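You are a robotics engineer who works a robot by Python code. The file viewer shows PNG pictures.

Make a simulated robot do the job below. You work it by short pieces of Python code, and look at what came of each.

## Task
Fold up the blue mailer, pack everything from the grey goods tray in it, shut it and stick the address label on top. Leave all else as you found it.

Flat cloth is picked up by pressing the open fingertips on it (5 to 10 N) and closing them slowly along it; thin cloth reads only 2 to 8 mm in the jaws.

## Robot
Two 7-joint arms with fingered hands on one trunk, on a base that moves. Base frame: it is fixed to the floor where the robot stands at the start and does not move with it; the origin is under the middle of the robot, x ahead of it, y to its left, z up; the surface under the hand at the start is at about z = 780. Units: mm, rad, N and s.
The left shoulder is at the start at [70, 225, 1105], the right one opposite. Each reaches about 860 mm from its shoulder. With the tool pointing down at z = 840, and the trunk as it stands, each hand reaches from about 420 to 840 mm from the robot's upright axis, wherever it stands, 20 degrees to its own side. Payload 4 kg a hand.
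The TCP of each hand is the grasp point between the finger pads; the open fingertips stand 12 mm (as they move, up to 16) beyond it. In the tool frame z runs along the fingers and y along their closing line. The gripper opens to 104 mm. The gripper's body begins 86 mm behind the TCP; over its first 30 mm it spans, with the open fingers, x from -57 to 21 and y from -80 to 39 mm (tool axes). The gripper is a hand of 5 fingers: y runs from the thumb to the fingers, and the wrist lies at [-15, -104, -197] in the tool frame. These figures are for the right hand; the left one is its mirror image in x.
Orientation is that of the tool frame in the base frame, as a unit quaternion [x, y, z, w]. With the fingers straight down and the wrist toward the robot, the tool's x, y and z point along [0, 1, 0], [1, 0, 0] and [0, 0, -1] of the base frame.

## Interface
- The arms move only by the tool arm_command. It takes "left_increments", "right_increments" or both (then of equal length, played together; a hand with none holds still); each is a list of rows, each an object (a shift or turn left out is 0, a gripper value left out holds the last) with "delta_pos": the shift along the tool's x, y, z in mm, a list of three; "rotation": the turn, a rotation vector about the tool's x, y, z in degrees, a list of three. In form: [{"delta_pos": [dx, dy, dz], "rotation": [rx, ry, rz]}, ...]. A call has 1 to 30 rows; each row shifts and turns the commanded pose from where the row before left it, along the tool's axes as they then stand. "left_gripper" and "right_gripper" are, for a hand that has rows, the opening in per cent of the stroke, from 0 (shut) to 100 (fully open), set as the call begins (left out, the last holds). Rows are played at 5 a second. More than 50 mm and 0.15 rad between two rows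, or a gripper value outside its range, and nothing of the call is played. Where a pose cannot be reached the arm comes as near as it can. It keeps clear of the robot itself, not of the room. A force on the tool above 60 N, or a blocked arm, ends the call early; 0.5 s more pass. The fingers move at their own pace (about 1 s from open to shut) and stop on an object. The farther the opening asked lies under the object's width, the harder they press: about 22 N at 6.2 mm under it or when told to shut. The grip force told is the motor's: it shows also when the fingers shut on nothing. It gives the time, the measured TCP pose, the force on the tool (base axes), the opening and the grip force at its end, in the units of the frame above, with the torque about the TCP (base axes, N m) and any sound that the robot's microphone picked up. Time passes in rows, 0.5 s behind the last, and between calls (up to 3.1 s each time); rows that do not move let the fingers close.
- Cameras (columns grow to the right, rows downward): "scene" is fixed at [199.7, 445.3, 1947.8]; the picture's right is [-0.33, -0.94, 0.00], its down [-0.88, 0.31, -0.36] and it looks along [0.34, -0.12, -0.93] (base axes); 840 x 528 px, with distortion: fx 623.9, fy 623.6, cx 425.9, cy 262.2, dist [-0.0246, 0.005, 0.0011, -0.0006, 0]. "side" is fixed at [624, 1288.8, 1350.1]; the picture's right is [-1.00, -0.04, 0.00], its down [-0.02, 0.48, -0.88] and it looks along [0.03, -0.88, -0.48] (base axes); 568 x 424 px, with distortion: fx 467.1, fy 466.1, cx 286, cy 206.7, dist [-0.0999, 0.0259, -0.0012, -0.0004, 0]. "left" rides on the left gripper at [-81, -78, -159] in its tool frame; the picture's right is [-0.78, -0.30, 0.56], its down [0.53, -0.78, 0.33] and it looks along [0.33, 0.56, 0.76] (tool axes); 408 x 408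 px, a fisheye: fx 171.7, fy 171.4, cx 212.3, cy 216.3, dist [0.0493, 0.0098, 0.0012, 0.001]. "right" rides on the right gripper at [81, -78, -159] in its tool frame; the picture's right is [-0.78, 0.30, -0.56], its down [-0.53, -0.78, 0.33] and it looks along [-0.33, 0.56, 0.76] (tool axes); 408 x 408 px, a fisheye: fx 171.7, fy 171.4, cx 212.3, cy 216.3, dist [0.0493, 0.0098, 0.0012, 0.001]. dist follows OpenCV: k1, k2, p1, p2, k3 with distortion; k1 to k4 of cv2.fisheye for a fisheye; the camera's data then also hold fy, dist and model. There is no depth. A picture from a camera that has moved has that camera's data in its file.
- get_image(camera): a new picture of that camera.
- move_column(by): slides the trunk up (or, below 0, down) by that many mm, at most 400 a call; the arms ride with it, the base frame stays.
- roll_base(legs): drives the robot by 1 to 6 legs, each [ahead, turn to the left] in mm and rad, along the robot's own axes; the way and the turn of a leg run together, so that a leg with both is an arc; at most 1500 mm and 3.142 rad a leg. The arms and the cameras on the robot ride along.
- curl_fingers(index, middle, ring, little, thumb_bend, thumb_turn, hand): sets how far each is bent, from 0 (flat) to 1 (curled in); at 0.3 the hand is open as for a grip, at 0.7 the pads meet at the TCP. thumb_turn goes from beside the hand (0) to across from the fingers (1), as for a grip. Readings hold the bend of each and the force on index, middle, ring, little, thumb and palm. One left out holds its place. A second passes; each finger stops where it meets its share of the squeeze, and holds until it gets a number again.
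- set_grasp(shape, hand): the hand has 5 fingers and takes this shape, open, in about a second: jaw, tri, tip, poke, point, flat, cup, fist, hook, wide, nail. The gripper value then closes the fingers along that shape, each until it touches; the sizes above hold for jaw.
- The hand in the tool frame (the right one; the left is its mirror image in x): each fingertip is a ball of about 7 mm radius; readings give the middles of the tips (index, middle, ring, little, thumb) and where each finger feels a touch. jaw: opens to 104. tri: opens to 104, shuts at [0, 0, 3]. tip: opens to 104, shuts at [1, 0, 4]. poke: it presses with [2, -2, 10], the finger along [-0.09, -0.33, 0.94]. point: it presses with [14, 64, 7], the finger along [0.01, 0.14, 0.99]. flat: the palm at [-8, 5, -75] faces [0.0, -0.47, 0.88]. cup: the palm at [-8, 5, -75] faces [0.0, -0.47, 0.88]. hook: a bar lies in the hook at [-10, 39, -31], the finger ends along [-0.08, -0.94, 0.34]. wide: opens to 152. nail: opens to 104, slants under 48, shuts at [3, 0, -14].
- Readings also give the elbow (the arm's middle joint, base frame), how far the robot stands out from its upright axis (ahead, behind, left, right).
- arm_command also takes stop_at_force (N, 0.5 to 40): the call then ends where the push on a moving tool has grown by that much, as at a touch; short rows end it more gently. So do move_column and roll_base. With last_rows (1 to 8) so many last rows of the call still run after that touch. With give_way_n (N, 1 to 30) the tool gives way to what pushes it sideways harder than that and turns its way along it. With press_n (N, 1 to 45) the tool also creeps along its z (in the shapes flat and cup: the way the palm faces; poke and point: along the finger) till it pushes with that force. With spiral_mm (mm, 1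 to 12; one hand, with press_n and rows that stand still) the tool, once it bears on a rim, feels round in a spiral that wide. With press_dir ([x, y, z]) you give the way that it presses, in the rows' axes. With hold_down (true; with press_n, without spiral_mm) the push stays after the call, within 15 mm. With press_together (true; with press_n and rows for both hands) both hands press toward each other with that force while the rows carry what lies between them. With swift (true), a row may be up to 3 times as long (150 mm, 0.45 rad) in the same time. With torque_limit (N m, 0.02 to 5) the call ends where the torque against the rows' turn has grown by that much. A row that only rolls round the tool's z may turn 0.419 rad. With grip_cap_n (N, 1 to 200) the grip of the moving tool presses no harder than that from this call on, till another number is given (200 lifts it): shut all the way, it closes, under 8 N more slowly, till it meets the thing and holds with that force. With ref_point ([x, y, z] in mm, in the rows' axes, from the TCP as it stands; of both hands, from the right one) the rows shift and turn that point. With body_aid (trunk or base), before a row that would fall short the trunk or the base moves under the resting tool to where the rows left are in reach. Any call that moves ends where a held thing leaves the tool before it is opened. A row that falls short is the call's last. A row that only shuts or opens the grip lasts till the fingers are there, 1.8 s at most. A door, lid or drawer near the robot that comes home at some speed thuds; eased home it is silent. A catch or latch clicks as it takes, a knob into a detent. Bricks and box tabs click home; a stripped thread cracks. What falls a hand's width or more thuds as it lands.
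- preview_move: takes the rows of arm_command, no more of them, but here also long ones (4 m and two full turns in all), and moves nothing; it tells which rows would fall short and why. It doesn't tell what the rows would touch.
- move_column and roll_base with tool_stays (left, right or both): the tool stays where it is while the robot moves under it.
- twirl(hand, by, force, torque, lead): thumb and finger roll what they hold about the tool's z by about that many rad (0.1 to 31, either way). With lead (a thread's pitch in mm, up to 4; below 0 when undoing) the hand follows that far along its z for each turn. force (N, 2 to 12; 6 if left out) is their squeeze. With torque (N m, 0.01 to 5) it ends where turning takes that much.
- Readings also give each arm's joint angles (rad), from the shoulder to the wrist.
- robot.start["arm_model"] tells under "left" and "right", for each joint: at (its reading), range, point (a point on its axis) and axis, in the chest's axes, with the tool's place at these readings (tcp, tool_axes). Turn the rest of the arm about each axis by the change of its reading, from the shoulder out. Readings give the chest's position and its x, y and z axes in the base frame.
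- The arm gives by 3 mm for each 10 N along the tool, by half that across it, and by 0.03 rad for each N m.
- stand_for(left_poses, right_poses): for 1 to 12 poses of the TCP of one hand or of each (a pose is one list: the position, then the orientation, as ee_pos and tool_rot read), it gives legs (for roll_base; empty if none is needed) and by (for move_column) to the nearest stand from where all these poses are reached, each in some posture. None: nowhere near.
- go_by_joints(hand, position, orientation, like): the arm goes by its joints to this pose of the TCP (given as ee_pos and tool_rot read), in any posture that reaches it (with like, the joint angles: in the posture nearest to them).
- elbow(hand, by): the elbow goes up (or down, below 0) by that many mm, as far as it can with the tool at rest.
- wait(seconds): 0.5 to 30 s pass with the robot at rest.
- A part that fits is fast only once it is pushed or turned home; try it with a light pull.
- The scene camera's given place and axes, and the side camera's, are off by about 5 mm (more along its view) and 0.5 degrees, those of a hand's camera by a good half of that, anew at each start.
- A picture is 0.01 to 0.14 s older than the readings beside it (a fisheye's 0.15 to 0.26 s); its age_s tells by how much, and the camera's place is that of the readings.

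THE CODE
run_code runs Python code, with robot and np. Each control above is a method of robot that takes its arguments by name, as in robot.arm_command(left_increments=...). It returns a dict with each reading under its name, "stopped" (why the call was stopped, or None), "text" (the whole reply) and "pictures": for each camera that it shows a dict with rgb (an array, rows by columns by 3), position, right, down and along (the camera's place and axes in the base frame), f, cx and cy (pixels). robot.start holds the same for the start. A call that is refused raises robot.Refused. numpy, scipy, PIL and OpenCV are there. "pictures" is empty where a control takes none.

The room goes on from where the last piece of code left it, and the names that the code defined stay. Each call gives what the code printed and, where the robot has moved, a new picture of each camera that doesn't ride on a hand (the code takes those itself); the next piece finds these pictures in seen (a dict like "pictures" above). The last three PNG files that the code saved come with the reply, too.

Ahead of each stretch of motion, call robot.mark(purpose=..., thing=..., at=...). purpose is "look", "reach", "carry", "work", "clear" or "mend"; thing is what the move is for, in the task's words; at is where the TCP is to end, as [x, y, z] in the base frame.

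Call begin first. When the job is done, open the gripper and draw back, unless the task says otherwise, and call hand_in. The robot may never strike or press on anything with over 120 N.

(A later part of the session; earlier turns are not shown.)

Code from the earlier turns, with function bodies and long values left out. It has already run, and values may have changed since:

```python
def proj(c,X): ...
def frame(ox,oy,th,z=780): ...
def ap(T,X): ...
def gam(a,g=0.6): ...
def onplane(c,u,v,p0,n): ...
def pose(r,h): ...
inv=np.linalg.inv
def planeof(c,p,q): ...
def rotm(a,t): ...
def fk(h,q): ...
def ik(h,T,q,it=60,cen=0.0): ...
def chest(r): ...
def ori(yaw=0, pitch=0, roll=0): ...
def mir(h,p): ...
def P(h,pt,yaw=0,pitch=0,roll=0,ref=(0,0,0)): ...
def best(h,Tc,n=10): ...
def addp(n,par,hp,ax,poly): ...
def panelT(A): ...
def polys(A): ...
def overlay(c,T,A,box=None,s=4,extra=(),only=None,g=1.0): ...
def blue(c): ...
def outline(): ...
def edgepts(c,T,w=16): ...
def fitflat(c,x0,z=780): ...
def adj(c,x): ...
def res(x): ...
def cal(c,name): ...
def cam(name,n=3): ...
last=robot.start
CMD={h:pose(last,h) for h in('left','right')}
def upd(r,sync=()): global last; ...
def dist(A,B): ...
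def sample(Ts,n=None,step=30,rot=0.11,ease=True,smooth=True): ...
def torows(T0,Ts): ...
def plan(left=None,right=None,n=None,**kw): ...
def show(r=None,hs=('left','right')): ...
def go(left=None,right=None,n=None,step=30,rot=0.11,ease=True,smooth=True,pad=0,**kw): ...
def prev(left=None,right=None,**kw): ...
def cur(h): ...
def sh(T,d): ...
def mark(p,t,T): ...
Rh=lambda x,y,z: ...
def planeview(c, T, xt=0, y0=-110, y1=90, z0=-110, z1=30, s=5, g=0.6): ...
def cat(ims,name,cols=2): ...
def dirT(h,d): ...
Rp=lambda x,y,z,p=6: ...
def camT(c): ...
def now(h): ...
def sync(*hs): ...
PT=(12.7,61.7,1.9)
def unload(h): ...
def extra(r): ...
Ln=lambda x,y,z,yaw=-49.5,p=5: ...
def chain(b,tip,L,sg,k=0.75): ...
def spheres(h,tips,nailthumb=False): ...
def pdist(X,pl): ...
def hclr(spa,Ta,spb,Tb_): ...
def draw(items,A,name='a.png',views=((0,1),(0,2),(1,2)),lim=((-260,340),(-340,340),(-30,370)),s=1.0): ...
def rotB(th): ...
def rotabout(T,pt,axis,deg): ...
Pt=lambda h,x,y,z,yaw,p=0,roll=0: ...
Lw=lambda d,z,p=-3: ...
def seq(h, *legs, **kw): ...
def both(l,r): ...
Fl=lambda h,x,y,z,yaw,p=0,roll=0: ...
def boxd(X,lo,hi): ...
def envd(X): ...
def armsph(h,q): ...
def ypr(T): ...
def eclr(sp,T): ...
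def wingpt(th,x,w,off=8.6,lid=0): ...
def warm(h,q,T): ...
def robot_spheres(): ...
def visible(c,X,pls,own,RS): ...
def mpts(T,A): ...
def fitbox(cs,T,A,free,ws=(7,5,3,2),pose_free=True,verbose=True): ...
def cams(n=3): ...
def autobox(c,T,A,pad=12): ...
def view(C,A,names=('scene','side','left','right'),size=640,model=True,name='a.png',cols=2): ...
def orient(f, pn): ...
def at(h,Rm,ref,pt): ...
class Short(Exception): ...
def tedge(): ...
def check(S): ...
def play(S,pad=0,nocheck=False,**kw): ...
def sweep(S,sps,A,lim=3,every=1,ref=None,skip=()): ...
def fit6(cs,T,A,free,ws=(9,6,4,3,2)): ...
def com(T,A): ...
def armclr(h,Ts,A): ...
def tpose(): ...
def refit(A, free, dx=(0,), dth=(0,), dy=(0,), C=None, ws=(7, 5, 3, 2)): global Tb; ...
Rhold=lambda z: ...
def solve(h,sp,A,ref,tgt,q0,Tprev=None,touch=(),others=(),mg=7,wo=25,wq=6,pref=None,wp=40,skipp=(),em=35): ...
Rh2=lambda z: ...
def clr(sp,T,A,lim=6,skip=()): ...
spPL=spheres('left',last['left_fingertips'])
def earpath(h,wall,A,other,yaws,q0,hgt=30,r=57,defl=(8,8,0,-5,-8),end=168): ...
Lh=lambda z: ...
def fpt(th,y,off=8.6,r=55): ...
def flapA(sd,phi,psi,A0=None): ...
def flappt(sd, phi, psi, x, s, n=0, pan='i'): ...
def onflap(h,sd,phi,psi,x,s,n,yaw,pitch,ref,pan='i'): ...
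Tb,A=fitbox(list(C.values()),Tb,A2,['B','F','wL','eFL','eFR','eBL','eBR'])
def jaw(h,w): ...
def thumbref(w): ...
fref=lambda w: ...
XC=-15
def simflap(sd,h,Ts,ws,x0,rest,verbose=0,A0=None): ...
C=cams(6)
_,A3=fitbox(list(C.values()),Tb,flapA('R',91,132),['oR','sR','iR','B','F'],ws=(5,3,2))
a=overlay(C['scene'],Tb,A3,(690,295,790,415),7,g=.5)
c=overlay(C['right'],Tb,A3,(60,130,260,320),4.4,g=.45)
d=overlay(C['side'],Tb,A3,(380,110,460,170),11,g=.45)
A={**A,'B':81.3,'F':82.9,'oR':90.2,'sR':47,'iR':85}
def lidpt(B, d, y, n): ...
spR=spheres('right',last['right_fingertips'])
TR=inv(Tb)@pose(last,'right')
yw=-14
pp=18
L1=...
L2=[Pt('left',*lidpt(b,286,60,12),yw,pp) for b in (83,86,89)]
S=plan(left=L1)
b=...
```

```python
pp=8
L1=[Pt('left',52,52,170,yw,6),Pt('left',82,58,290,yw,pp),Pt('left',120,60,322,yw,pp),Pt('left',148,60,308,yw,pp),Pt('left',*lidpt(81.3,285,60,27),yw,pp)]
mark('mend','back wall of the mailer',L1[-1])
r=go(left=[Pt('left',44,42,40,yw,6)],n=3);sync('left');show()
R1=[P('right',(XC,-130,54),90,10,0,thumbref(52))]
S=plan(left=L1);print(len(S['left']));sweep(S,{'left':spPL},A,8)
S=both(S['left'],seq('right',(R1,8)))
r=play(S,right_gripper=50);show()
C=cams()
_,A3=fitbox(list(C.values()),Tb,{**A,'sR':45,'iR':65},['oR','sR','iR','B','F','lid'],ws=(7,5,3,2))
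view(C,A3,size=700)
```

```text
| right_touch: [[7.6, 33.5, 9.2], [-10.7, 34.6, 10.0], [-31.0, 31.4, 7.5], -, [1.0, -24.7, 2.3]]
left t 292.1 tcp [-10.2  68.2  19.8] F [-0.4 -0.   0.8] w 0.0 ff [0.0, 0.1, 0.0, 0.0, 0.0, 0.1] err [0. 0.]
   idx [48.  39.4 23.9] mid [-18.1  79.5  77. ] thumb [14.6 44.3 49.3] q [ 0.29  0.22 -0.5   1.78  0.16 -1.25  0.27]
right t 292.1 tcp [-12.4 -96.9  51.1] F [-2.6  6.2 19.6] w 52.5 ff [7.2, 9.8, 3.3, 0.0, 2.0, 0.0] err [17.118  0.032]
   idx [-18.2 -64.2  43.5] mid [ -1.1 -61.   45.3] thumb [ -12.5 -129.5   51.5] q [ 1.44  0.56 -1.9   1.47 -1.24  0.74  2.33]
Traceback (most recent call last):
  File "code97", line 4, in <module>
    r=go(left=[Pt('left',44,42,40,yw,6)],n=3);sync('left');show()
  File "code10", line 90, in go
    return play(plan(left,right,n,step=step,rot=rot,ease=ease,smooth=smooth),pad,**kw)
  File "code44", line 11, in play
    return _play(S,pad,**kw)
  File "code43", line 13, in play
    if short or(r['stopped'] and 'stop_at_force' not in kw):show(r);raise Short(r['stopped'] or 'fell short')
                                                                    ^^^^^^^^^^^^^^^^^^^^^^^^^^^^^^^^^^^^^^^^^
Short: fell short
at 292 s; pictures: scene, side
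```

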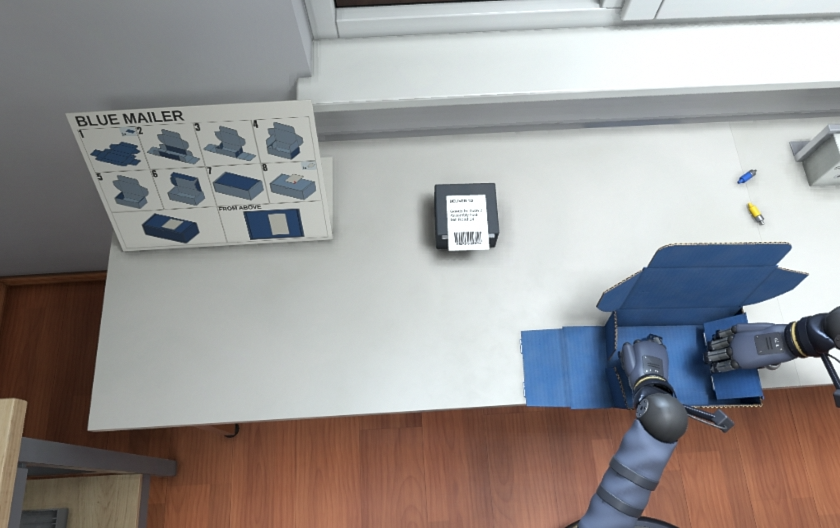

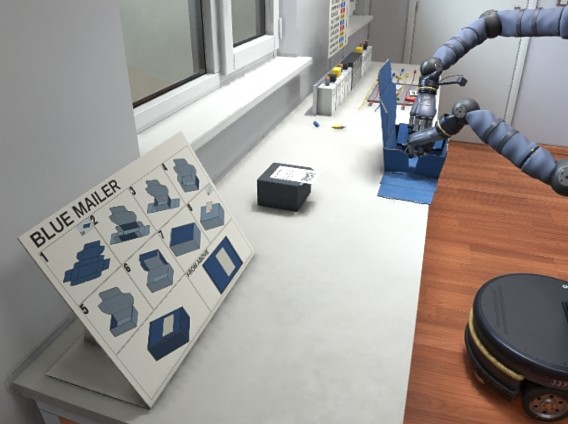

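```python
def _play(S,pad=0,tol=15,**kw):
    n=len(next(iter(S.values())))+pad
    S={h:s+[s[-1]]*pad for h,s in S.items()};k=-(-n//30);cut=np.linspace(0,n,k+1).round().astype(int)
    for i,j in zip(cut[:-1],cut[1:]):
        a={h+'_increments':torows(CMD[h],s[i:j]) for h,s in S.items()}
        r=upd(robot.arm_command(**a,**kw));extra(r)
        for h in S:CMD[h]=S[h][j-1]
        soft='press_n' in kw or 'give_way_n' in kw
        reach='out of reach' in r['text']
        off=any(dist(CMD[h],pose(r,h))[0]>tol for h in S) and not(r['stopped'] or soft)
        if r['stopped'] or reach or soft:
            for h in S:CMD[h]=pose(r,h)
        if reach or off or(r['stopped'] and 'stop_at_force' not in kw):show(r);raise Short(r['stopped'] or 'fell short')
        if r['stopped']:break
    return r
sync('left')
R1=[P('right',(XC,-130,54),90,10,0,thumbref(52))]
S=plan(left=L1);print(len(S['left']));sweep(S,{'left':spPL},A,8)
S=both(S['left'],seq('right',(R1,8)))
r=play(S,right_gripper=50);show()
C=cams()
_,A3=fitbox(list(C.values()),Tb,{**A,'sR':45,'iR':65},['oR','sR','iR','B','F','lid'],ws=(7,5,3,2))
view(C,A3,size=700)
```

```text
16
15 ('left', [91.0, 87.0, 272.0], {'idx2/tuck': 5.4, 'idx3/tuck': 7.8, 'mid1/tuck': 5.6, 'mid2/tuck': 6.1, 'th3/tuck': 1.6}, (272, 'idx3'))
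  | right_touch: [-, [-9.8, 32.7, 12.7], -, -, -]
left t 296.4 tcp [ 90.5  86.1 272. ] F [0.6 0.4 0.8] w 0.0 ff [0.0, 0.0, 0.1, 0.0, 0.0, 0.0] err [1.161 0.01 ]
   idx [148.   57.  280.5] mid [ 78.6  98.2 328.3] thumb [112.9  62.4 303.5] q [ 0.94  0.26 -0.51  1.68  0.49 -1.61  0.32]
right t 296.4 tcp [-12.8 -96.2  64.6] F [1.  0.2 0.6] w 51.9 ff [0.0, 0.5, 0.0, 0.0, 0.0, 0.1] err [2.124 0.003]
   idx [-19.4 -62.9  66.4] mid [ -2.5 -62.   67.1] thumb [ -13.1 -128.1   55.8] q [ 1.27  0.69 -1.69  1.48 -1.    0.71  2.  ]
fit [268.6 -66.9 -19.1] {'B': 80.8, 'lid': 0.3, 'wL': 24.3, 'F': 82.7, 'eFL': 79.5, 'eFR': 85.9, 'eBL': 84.2, 'eBR': 93.1, 'oR': 87.8, 'sR': 74.2, 'iR': 44.1} [202, 356, 264, 213] 0.31
at 296 s; pictures: scene, side, a.png
```

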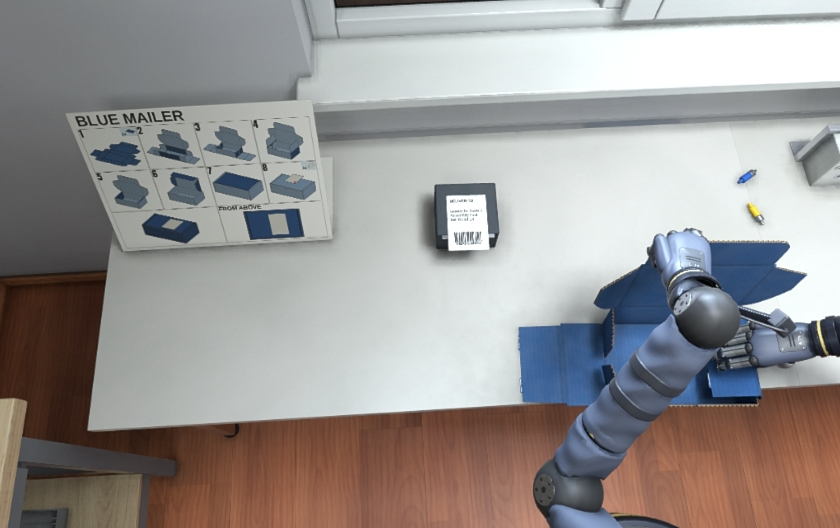

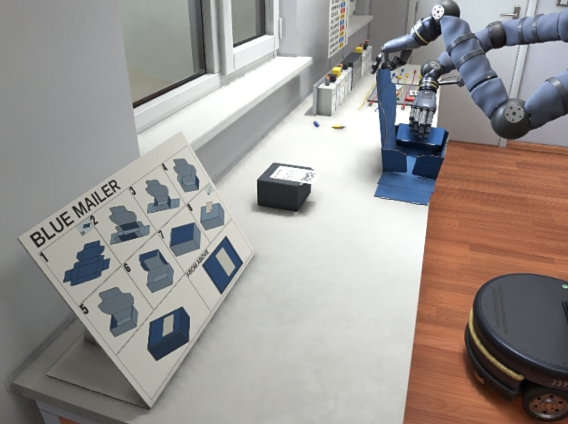

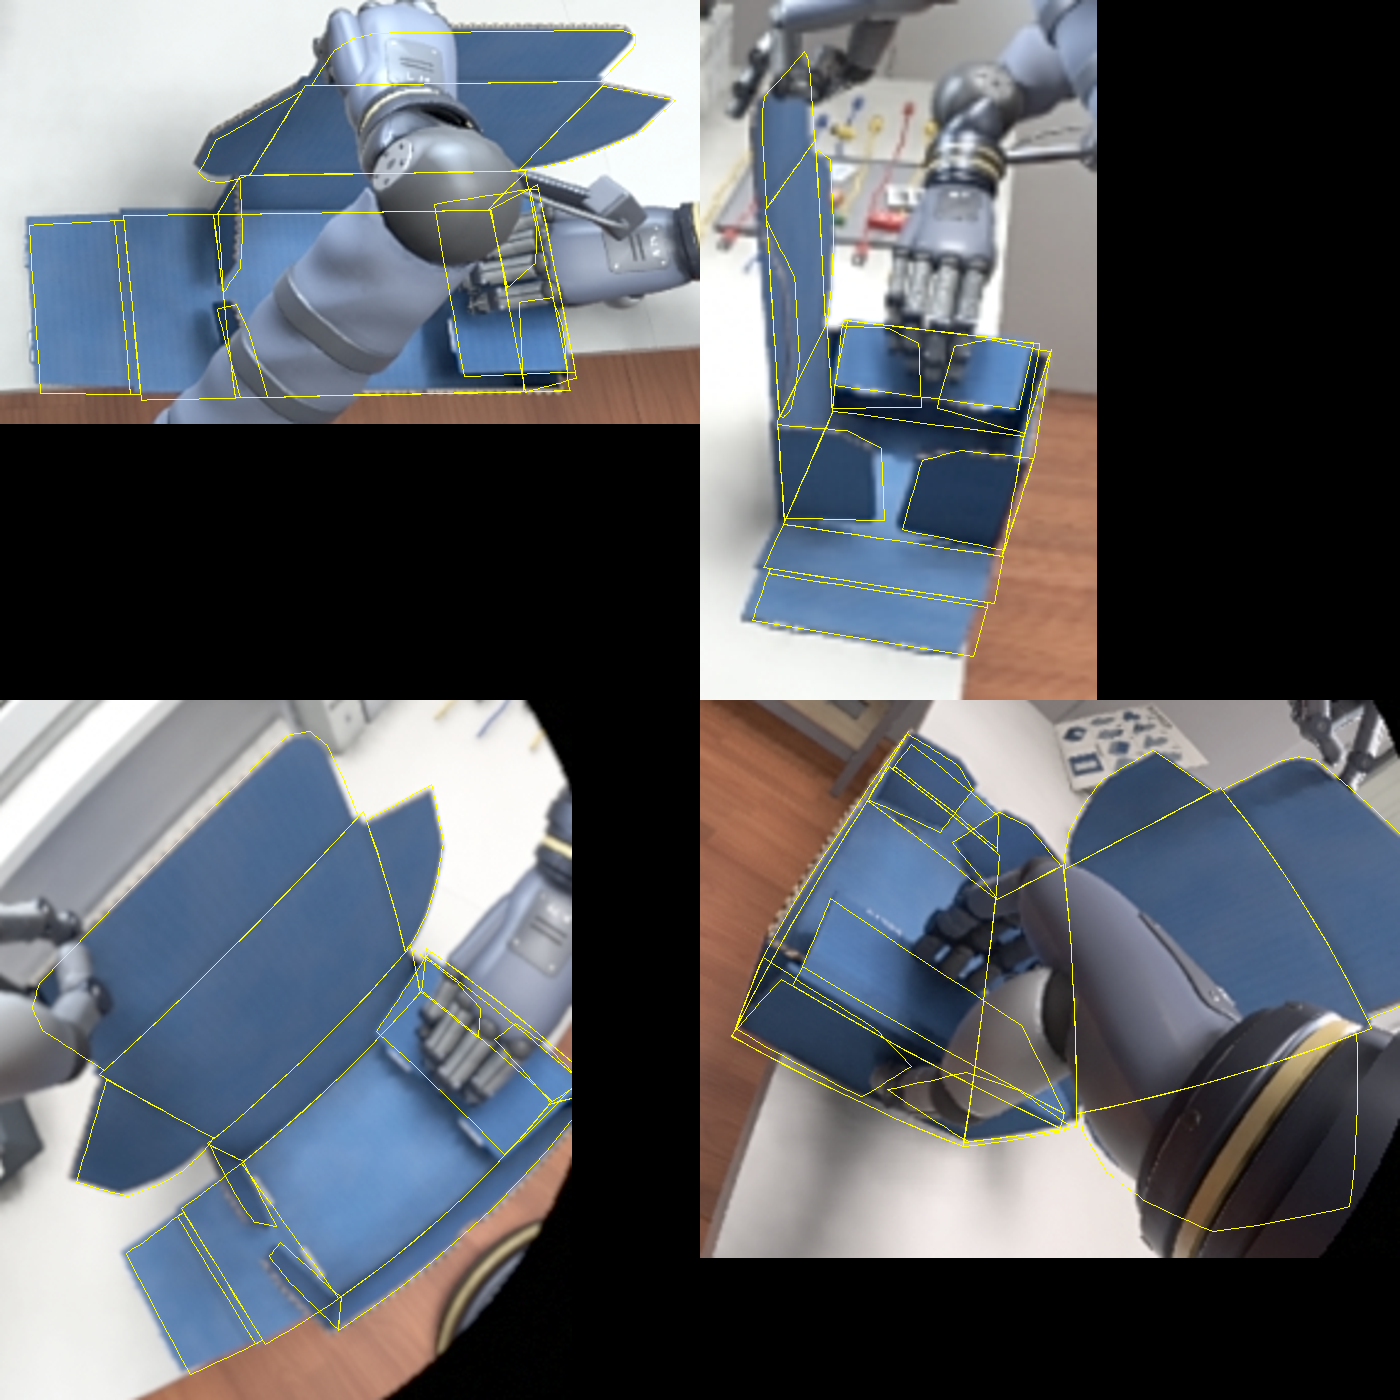

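```python
Tb,A=fitbox(list(C.values()),frame(268.6,-66.9,-19.1),{**A,'B':80.8,'oR':88,'sR':60,'iR':55},['oR','sR','iR','B','F'],ws=(3,2))
print(ap(cur('left'),mir('left',PT)),ap(cur('right'),thumbref(52)))
L2=[Pt('left',*lidpt(b,286,56,n),yw,pp) for b,n in((82,17),(87.5,13.5))]
R2=[P('right',(XC,-130.3,52),90,1,0,thumbref(52))]
S=both(seq('left',(L2,8)),seq('right',(R2,4)))
r=play(S,pad=2);show()
C=cams()
T3,A3=fitbox(list(C.values()),Tb,{**A,'B':86,'sR':55,'iR':70},['oR','sR','iR','B','F','lid'],ws=(7,5,3,2))
Tb=T3;view(C,A3,size=700)
```

```text
fit [268.7 -66.9 -19.1] {'B': 81.1, 'lid': -0.1, 'wL': 24.3, 'F': 82.7, 'eFL': 79.5, 'eFR': 85.9, 'eBL': 84.2, 'eBR': 93.1, 'oR': 87.8, 'sR': 73.1, 'iR': 45.3} [202, 355, 264, 213] 0.32
[143.89120375  57.68745887 279.03671559] [ -15.54767868 -134.71862378   54.        ]
  | left_mean force: [-0.04, -0.05, 0.11]
  | right_mean force: [-1.04, -0.93, 0.08]
  | right_touch: [-, [-14.4, 32.6, 12.4], -, -, [-0.5, -25.9, 1.9]]
left t 298.6 tcp [ 46.4  81.8 280.2] F [-0.1  0.4  1. ] w 0.0 ff [0.2, 0.0, 0.1, 0.1, 0.1, 0.0] err [1.505 0.01 ]
   idx [103.9  52.6 288.9] mid [ 34.4  93.8 336.5] thumb [ 68.7  58.  311.7] q [ 0.9   0.29 -0.49  1.84  0.52 -1.7   0.36]
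right t 298.6 tcp [-13.4 -95.4  57.7] F [ 0.5 -1.   0.5] w 51.8 ff [0.2, 1.0, 0.0, 0.1, 1.5, 0.0] err [2.133 0.006]
   idx [-20.1 -62.3  54.3] mid [ -3.1 -62.6  53.5] thumb [ -13.6 -128.4   53.9] q [ 1.38  0.61 -1.82  1.48 -1.15  0.7   2.22]
fit [269.3 -65.  -19.1] {'B': 87.2, 'lid': 0.9, 'wL': 24.3, 'F': 83.1, 'eFL': 79.5, 'eFR': 85.9, 'eBL': 84.2, 'eBR': 93.1, 'oR': 87.7, 'sR': 82.3, 'iR': 44.5} [191, 376, 281, 219] 0.31
at 299 s; pictures: scene, side, a.png
```

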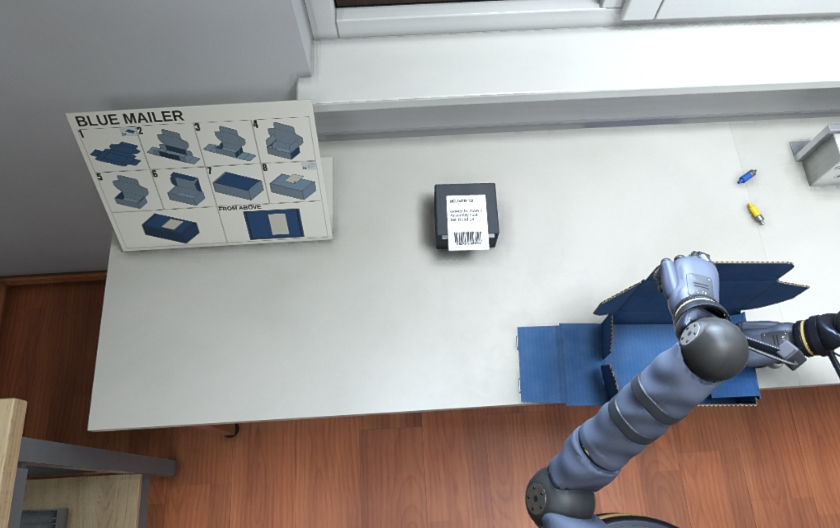

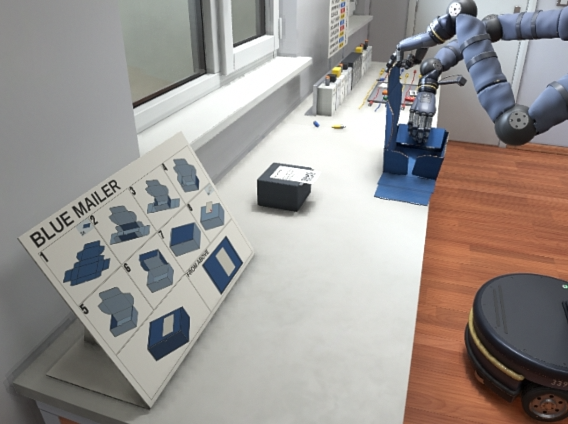

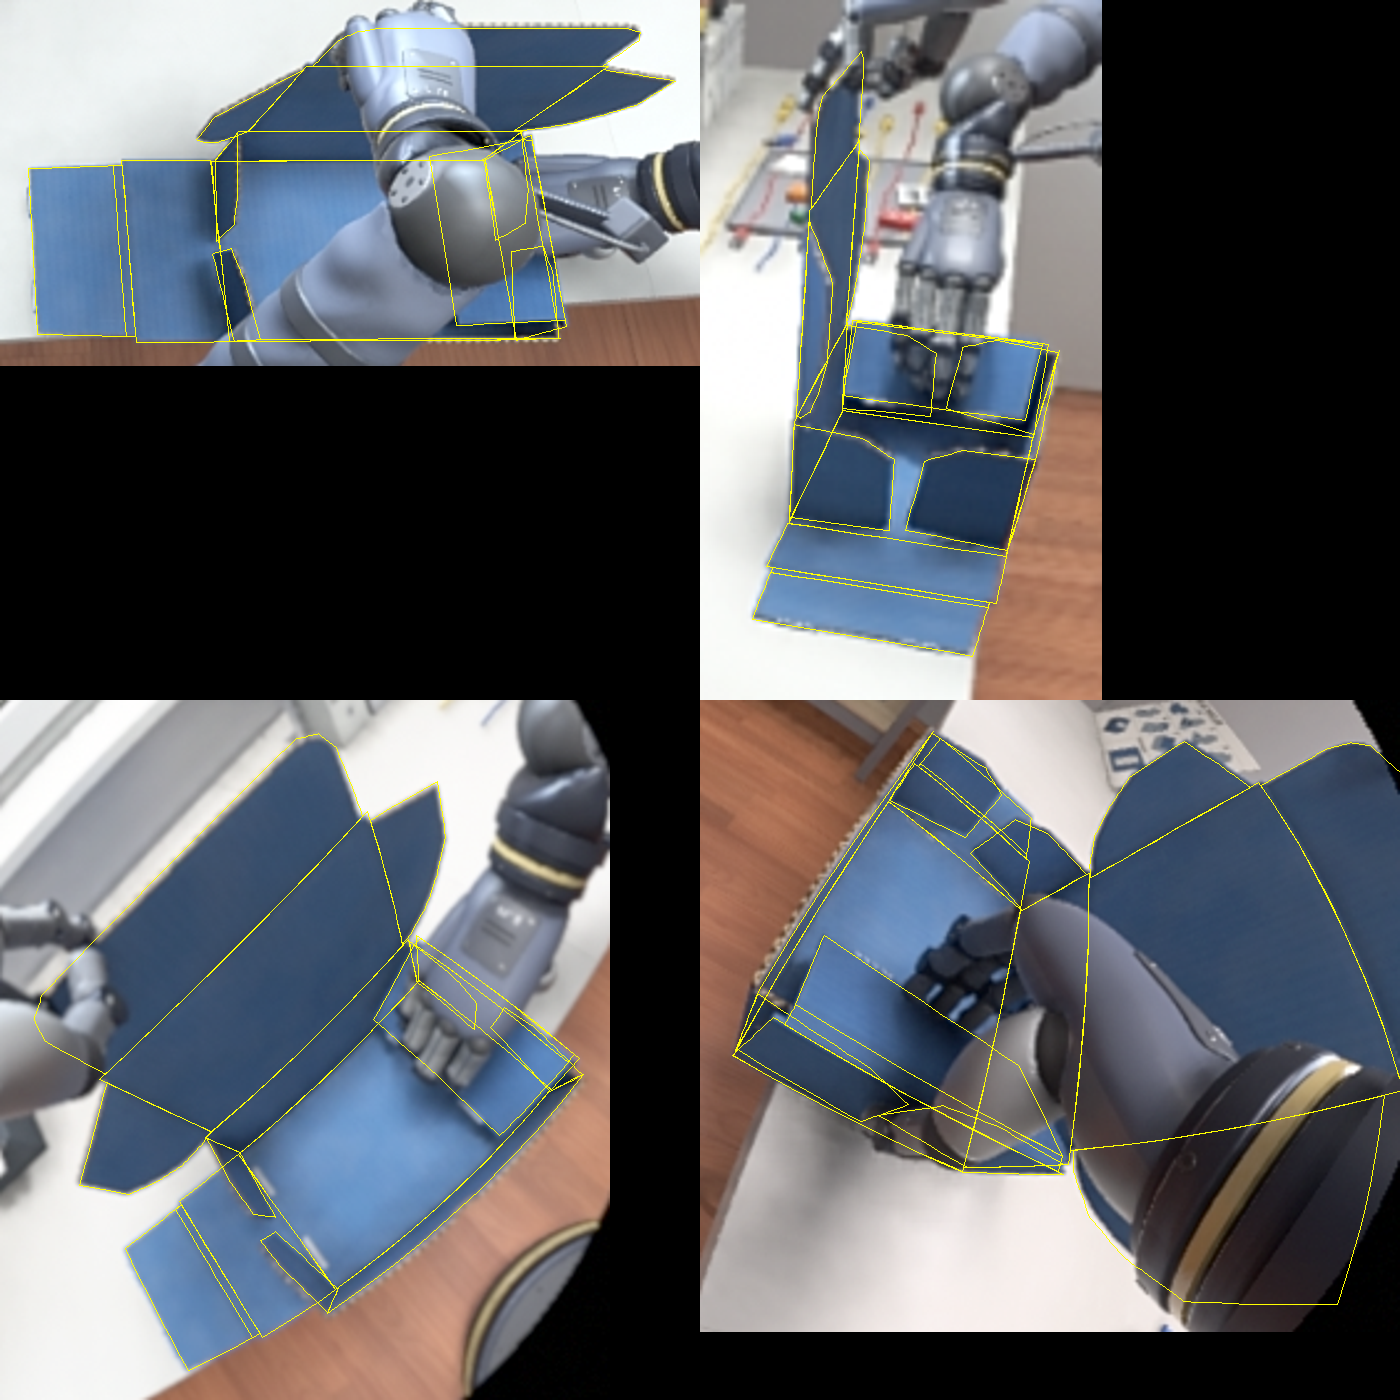

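```python
A={**A3,'lid':0.5}
mark('work','right inner wall of the mailer',(XC,-115,35))
r=go(right=[P('right',(XC,-130.5,45),90,-8,0,thumbref(44))],n=4,right_gripper=44/1.04,grip_cap_n=20,tol=25);show();print(last['right_fingertips'])
C=cams()
T3,A3=fitbox(list(C.values()),Tb,{**A,'oR':89,'sR':65,'iR':75},['oR','sR','iR','B','F','lid'],ws=(7,5,3,2))
Tb=T3;view(C,A3,size=700)
```

```text
| right_touch: [[6.1, 21.9, 6.9], [-10.1, 25.9, 10.8], [-28.6, 20.2, 5.0], -, [1.1, -18.5, 1.4]]
left t 299.9 tcp [ 46.1  80.1 280.7] F [-0.2  0.   0.1] w 0.0 ff [0.0, 0.0, 0.0, 0.1, 0.0, 0.1] err [1.72  0.008]
   idx [103.5  50.9 289.5] mid [ 33.9  92.2 337. ] thumb [ 68.3  56.4 312.3] q [ 0.89  0.29 -0.49  1.84  0.52 -1.7   0.36]
right t 299.9 tcp [-12.5 -95.6  51.6] F [-1.3  3.4 10.8] w 39.4 ff [3.1, 5.9, 0.4, 0.0, 1.8, 0.0] err [8.93  0.016]
   idx [-18.3 -70.7  44.4] mid [ -1.5 -67.7  45.1] thumb [ -14.  -120.9   51.8] q [ 1.46  0.52 -1.92  1.47 -1.25  0.74  2.38]
[[5.7, 25.6, 4.0], [-11.1, 28.4, 3.0], [-27.6, 24.2, 0.0], [-42.0, 25.7, -11.9], [1.6, -25.2, 3.0]]
fit [272.2 -56.8 -19.1] {'B': 87.2, 'lid': 1.2, 'wL': 24.3, 'F': 84.0, 'eFL': 79.5, 'eFR': 85.9, 'eBL': 84.2, 'eBR': 93.1, 'oR': 88.3, 'sR': 70.4, 'iR': 73.2} [179, 366, 277, 229] 0.31
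at 300 s; pictures: scene, side, a.png
```

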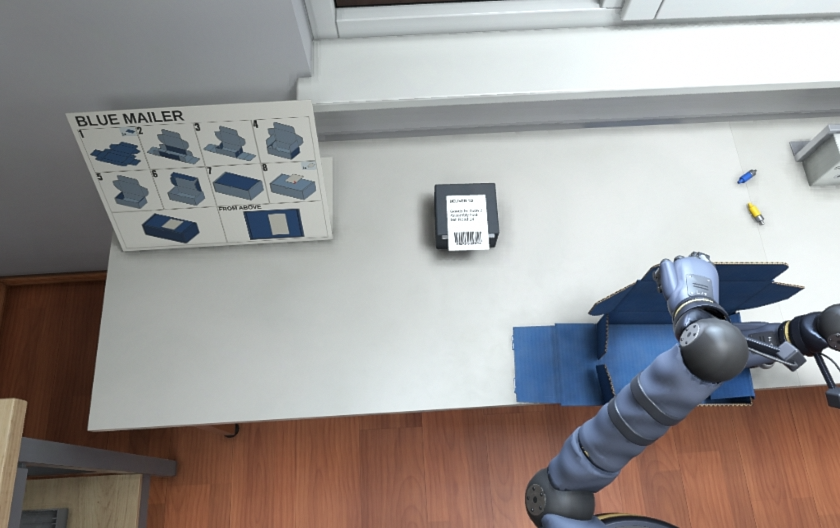

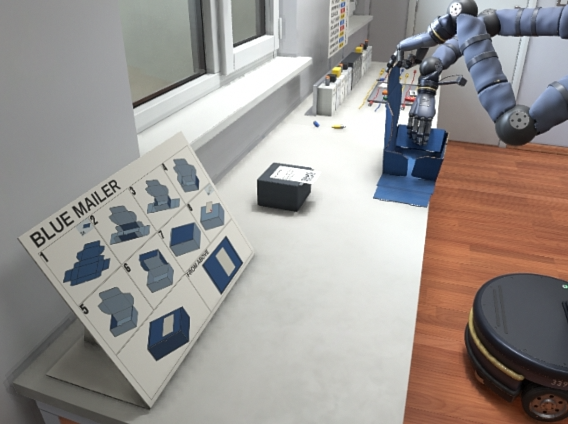

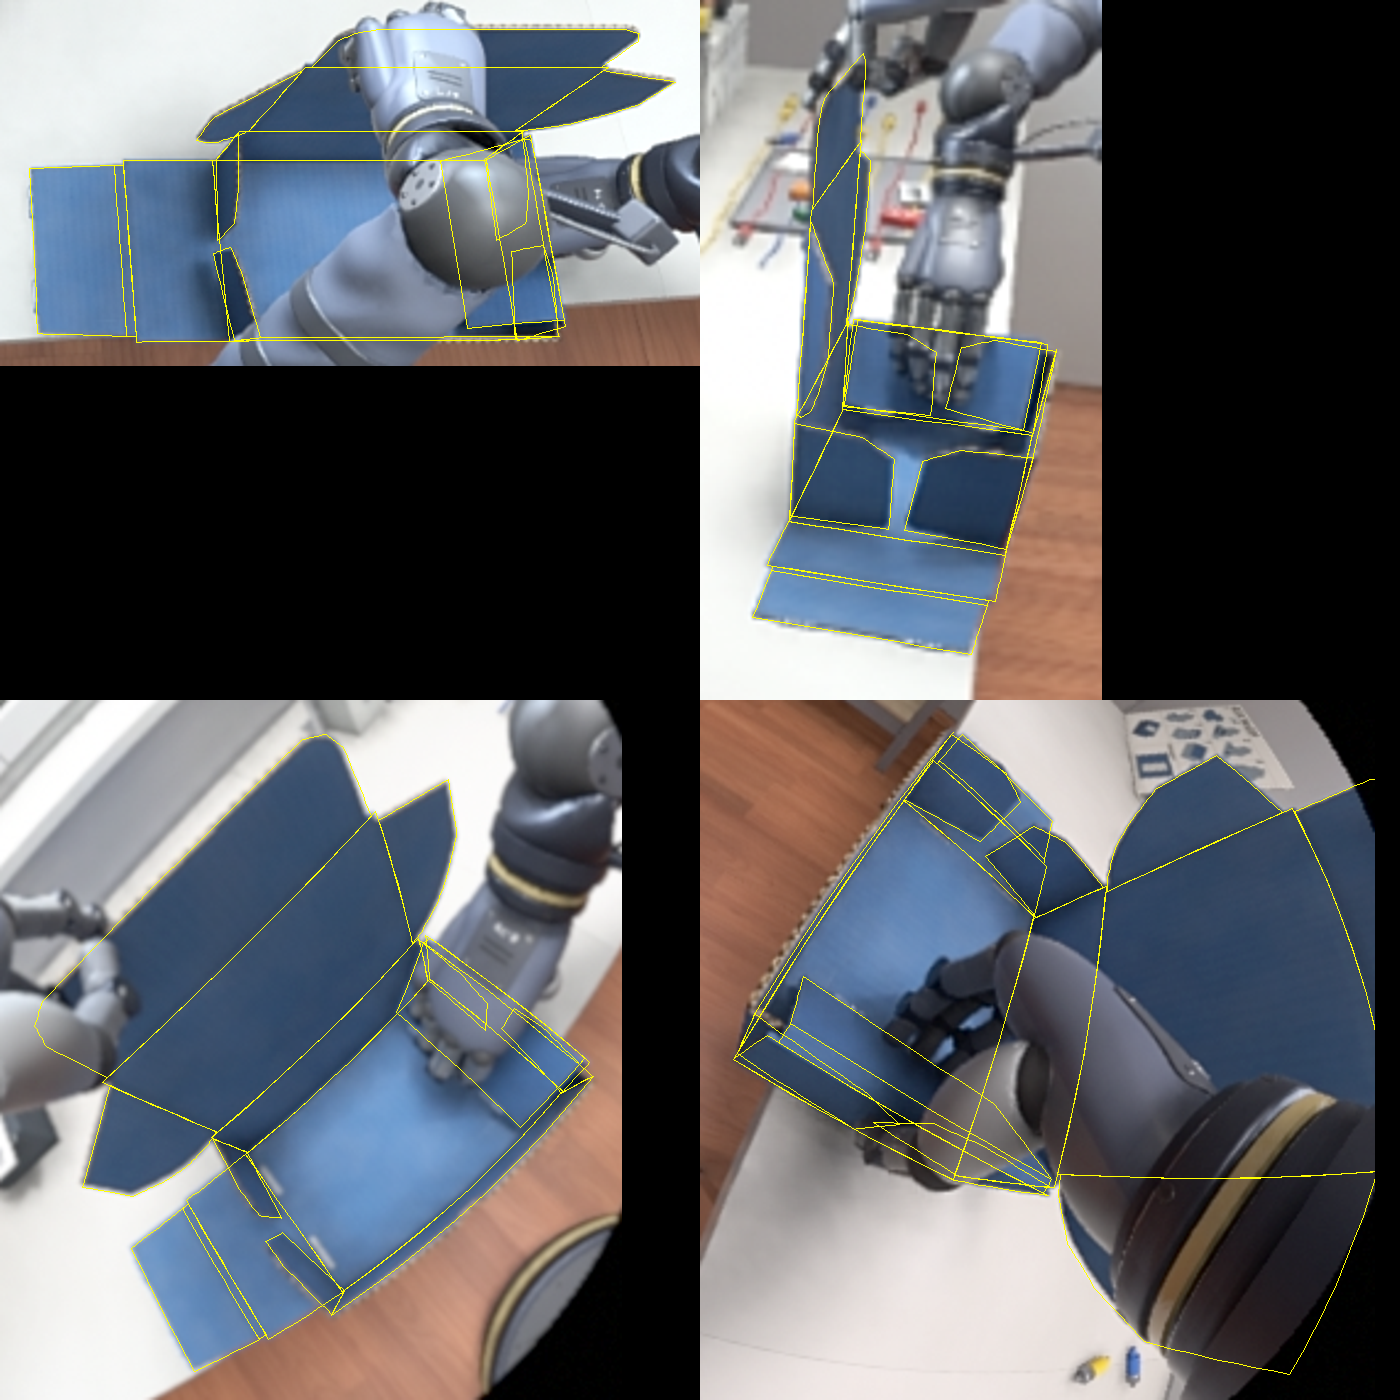

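```python
C=cams(10);A=dict(A3)
c=C['right'];p0=proj(c,ap(Tb,[[-73,-120,80]]))[0];bx=(int(p0[0]-25),int(p0[1]-35),int(p0[0]+55),int(p0[1]+45))
a=overlay(c,Tb,None,bx,11,g=.45);b=overlay(c,Tb,A,bx,11,g=.45)
c=C['left'];p0=proj(c,ap(Tb,[[-60,-115,80]]))[0];bx=(int(p0[0]-45),int(p0[1]-40),int(p0[0]+25),int(p0[1]+30))
a2=overlay(c,Tb,None,bx,12,g=.45);b2=overlay(c,Tb,A,bx,12,g=.45)
cat([a,b,a2,b2],'a.png',2)
# outline of the left ears, seen face-on from the side camera
c=C['side'];p0=proj(c,ap(Tb,[[0,120,40]]))[0];bx=(int(p0[0]-35),int(p0[1]-22),int(p0[0]+35),int(p0[1]+22))
cat([overlay(c,Tb,None,bx,13,g=.5),overlay(c,Tb,A,bx,13,g=.5)],'b.png',2)
```

```text
at 300 s; pictures: a.png, b.png
```

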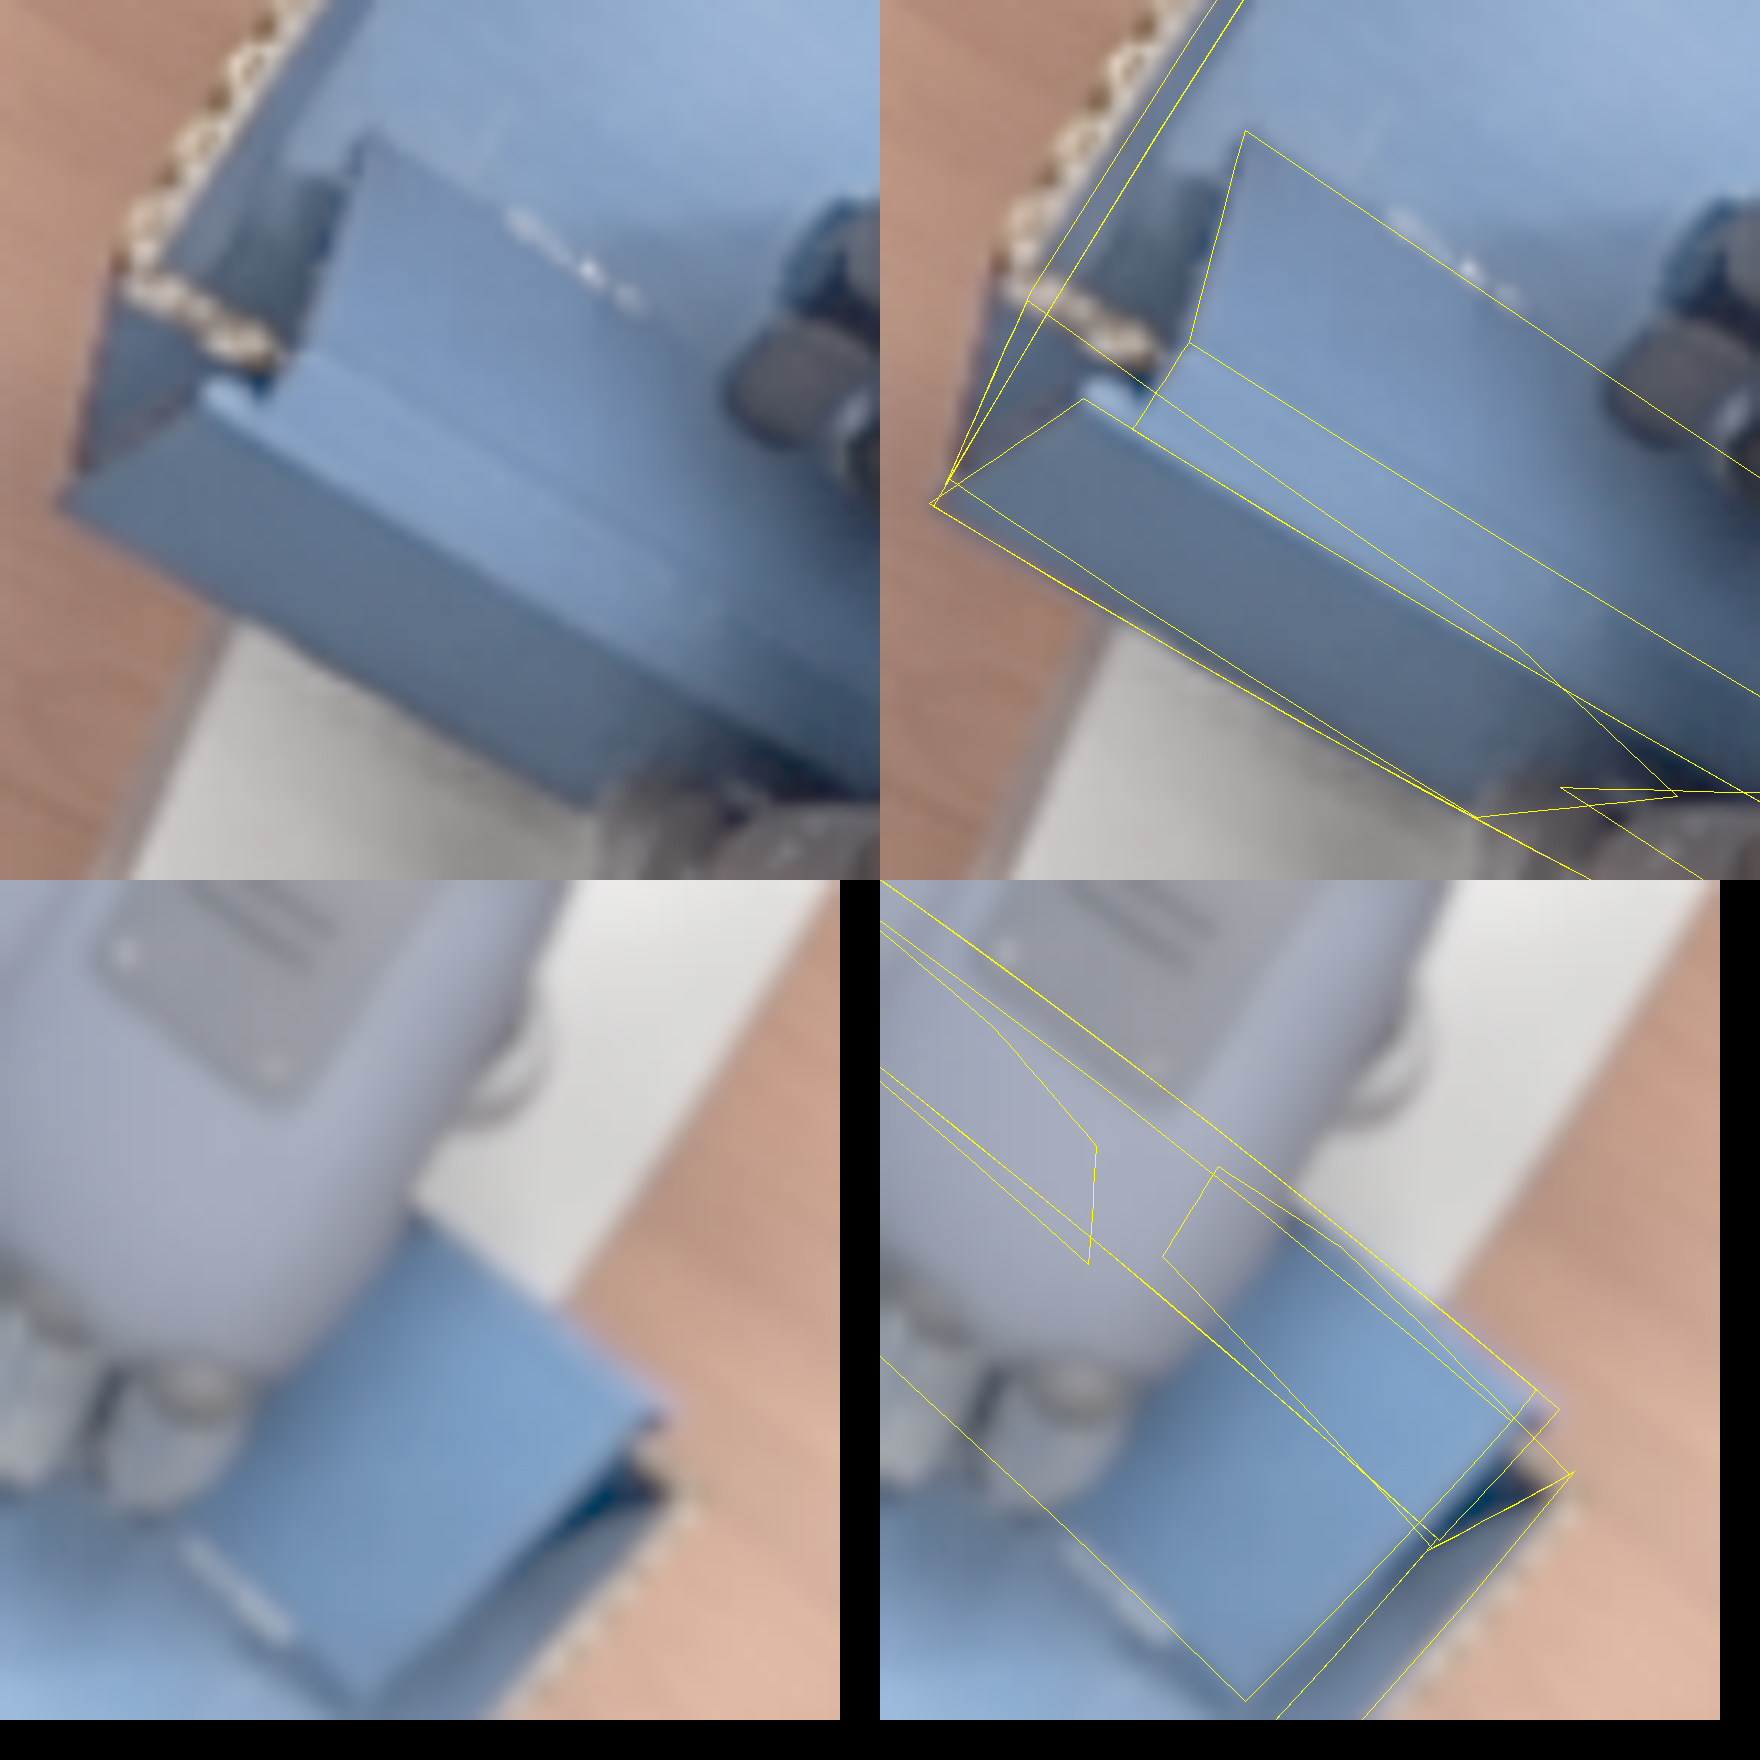

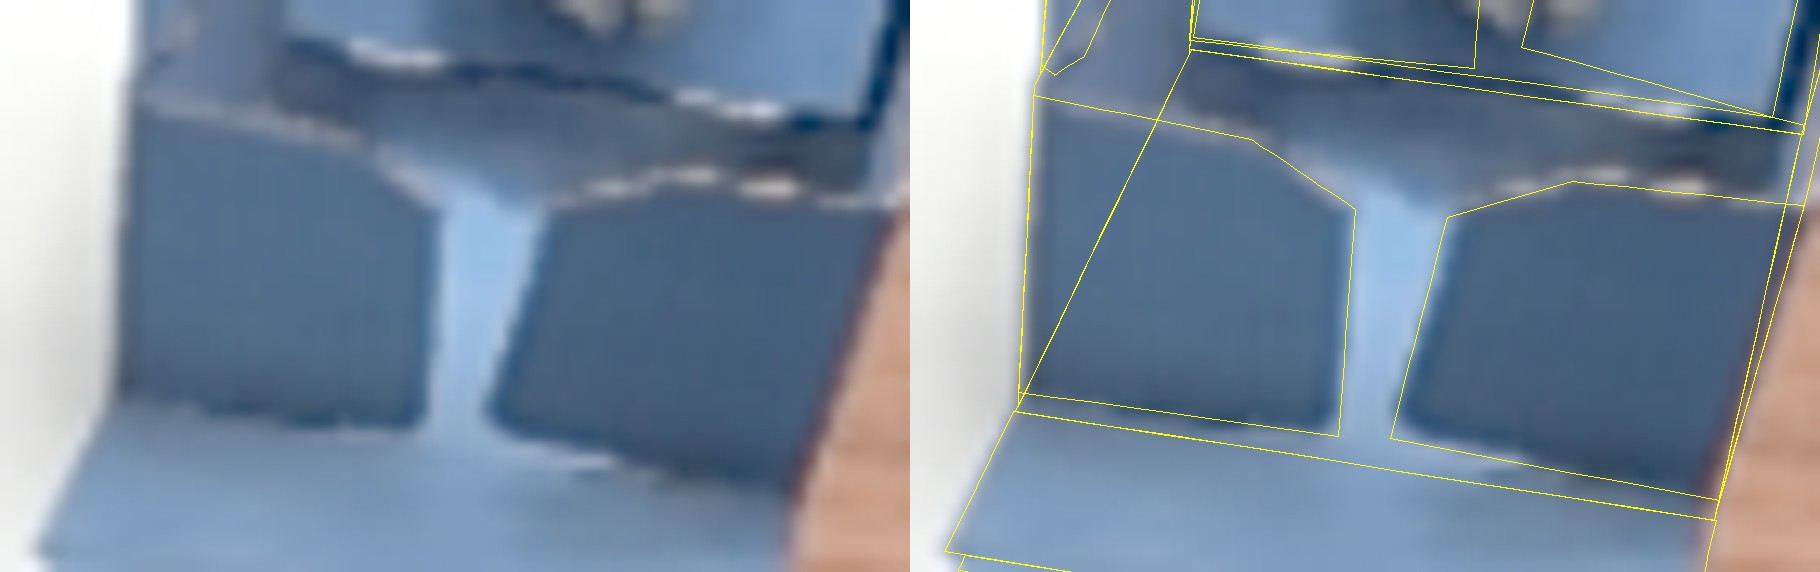

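```python
spR=spheres('right',last['right_fingertips']);TR=inv(Tb)@pose(last,'right')
tip=ap(cur('left'),mir('left',PT));print(tip,ypr(cur('left')))
yw=ypr(cur('left'))[0]
Tspan=P('left',(-3,92,48),0,0,-70)
Tsp0=Tspan@frame(0,0,0,-72);print(Tsp0[:3,3])
L3=[Pt('left',117,tip[1]+2,298,yw,8),Pt('left',118,tip[1]+12,320,yw,8),Pt('left',60,115,322,yw,6,-15),P('left',(-22,185,190),-4,2,-50),Tsp0]
S=plan(left=L3);print(len(S['left']),check(plan(left=L3+[Tspan])))
sweep(S,{'left':spPL},{**A,'B':84.5},8)
print([hclr(spPL,inv(Tb)@T,spR,TR)[0] for T in S['left']]);print(armclr('left',S['left']+[Tb@Tspan],A))
q=np.array(last['left_joint angles'])
for T in S['left']+[Tb@Tspan]:q=warm('left',q,inv(Tb)@T)
print(q.round(2))
```

```text
[103.4539432   45.33574788 286.53892964] [-14.   8.   0.]
[ -3.         159.6578687   72.62545032]
17 (True, 'every row is in reach')
0 ('left', [57.0, 74.0, 287.0], {'idx2/tuck': 2.9, 'idx3/tuck': 0.0}, (287, 'idx3'))
1 ('left', [62.0, 76.0, 298.0], {'idx3/tuck': 7.9}, (298, 'idx3'))
14 ('left', [-9.0, 169.0, 98.0], {'idx3/wL': 8.0}, (72, 'lit1'))
[193, 200, 213, 221, 231, 242, 249, 247, 239, 232, 227, 222, 216, 208, 202, 198, 195]
[180, 183, 192, 202, 224, 241, 239, 239, 244, 236, 218, 193, 166, 142, 122, 107, 93, 80]
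[ 0.23  0.03  0.27  1.38  1.23 -1.26 -0.08]
at 300 s; pictures: scene, side
```

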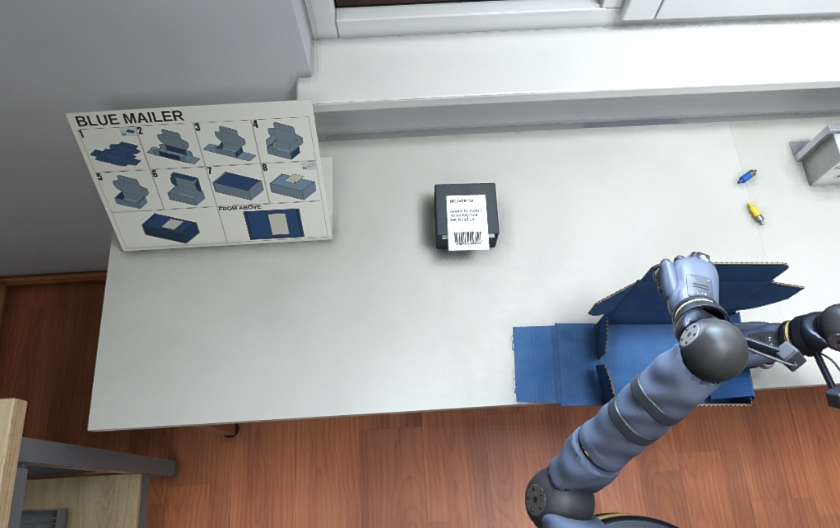

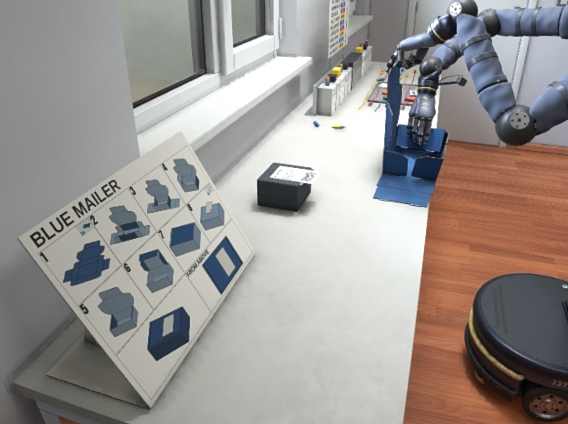

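```python
r=upd(robot.wait(seconds=2));extra(r);show(hs=('right',))
C=cams()
T3,A3=fitbox(list(C.values()),Tb,A,['oR','sR','iR','B','F','lid'],ws=(3,2))
```

```text
| left_mean force: [0.15, 0.02, 0.12]
  | right_mean force: [0.39, 2.38, 6.45]
  | right_touch: [[6.3, 23.1, 7.8], [-14.6, 25.5, 11.0], [-29.5, 23.4, 8.5], -, [0.0, -20.8, 2.3]]
right t 301.9 tcp [ -13.4 -105.4   47.9] F [-0.6  2.3  6.7] w 41.9 ff [0.3, 2.1, 2.7, 0.1, 0.7, 0.0] err [5.126 0.009]
   idx [-19.4 -78.1  41.3] mid [ -2.3 -77.6  41.2] thumb [ -13.3 -133.6   48.3] q [ 1.46  0.52 -1.92  1.46 -1.26  0.74  2.39]
fit [271.3 -59.1 -19.2] {'B': 86.9, 'lid': 1.6, 'wL': 24.3, 'F': 83.8, 'eFL': 79.5, 'eFR': 85.9, 'eBL': 84.2, 'eBR': 93.1, 'oR': 88.2, 'sR': 79.8, 'iR': 63.5} [180, 371, 283, 233] 0.31
at 302 s; pictures: scene, side
```

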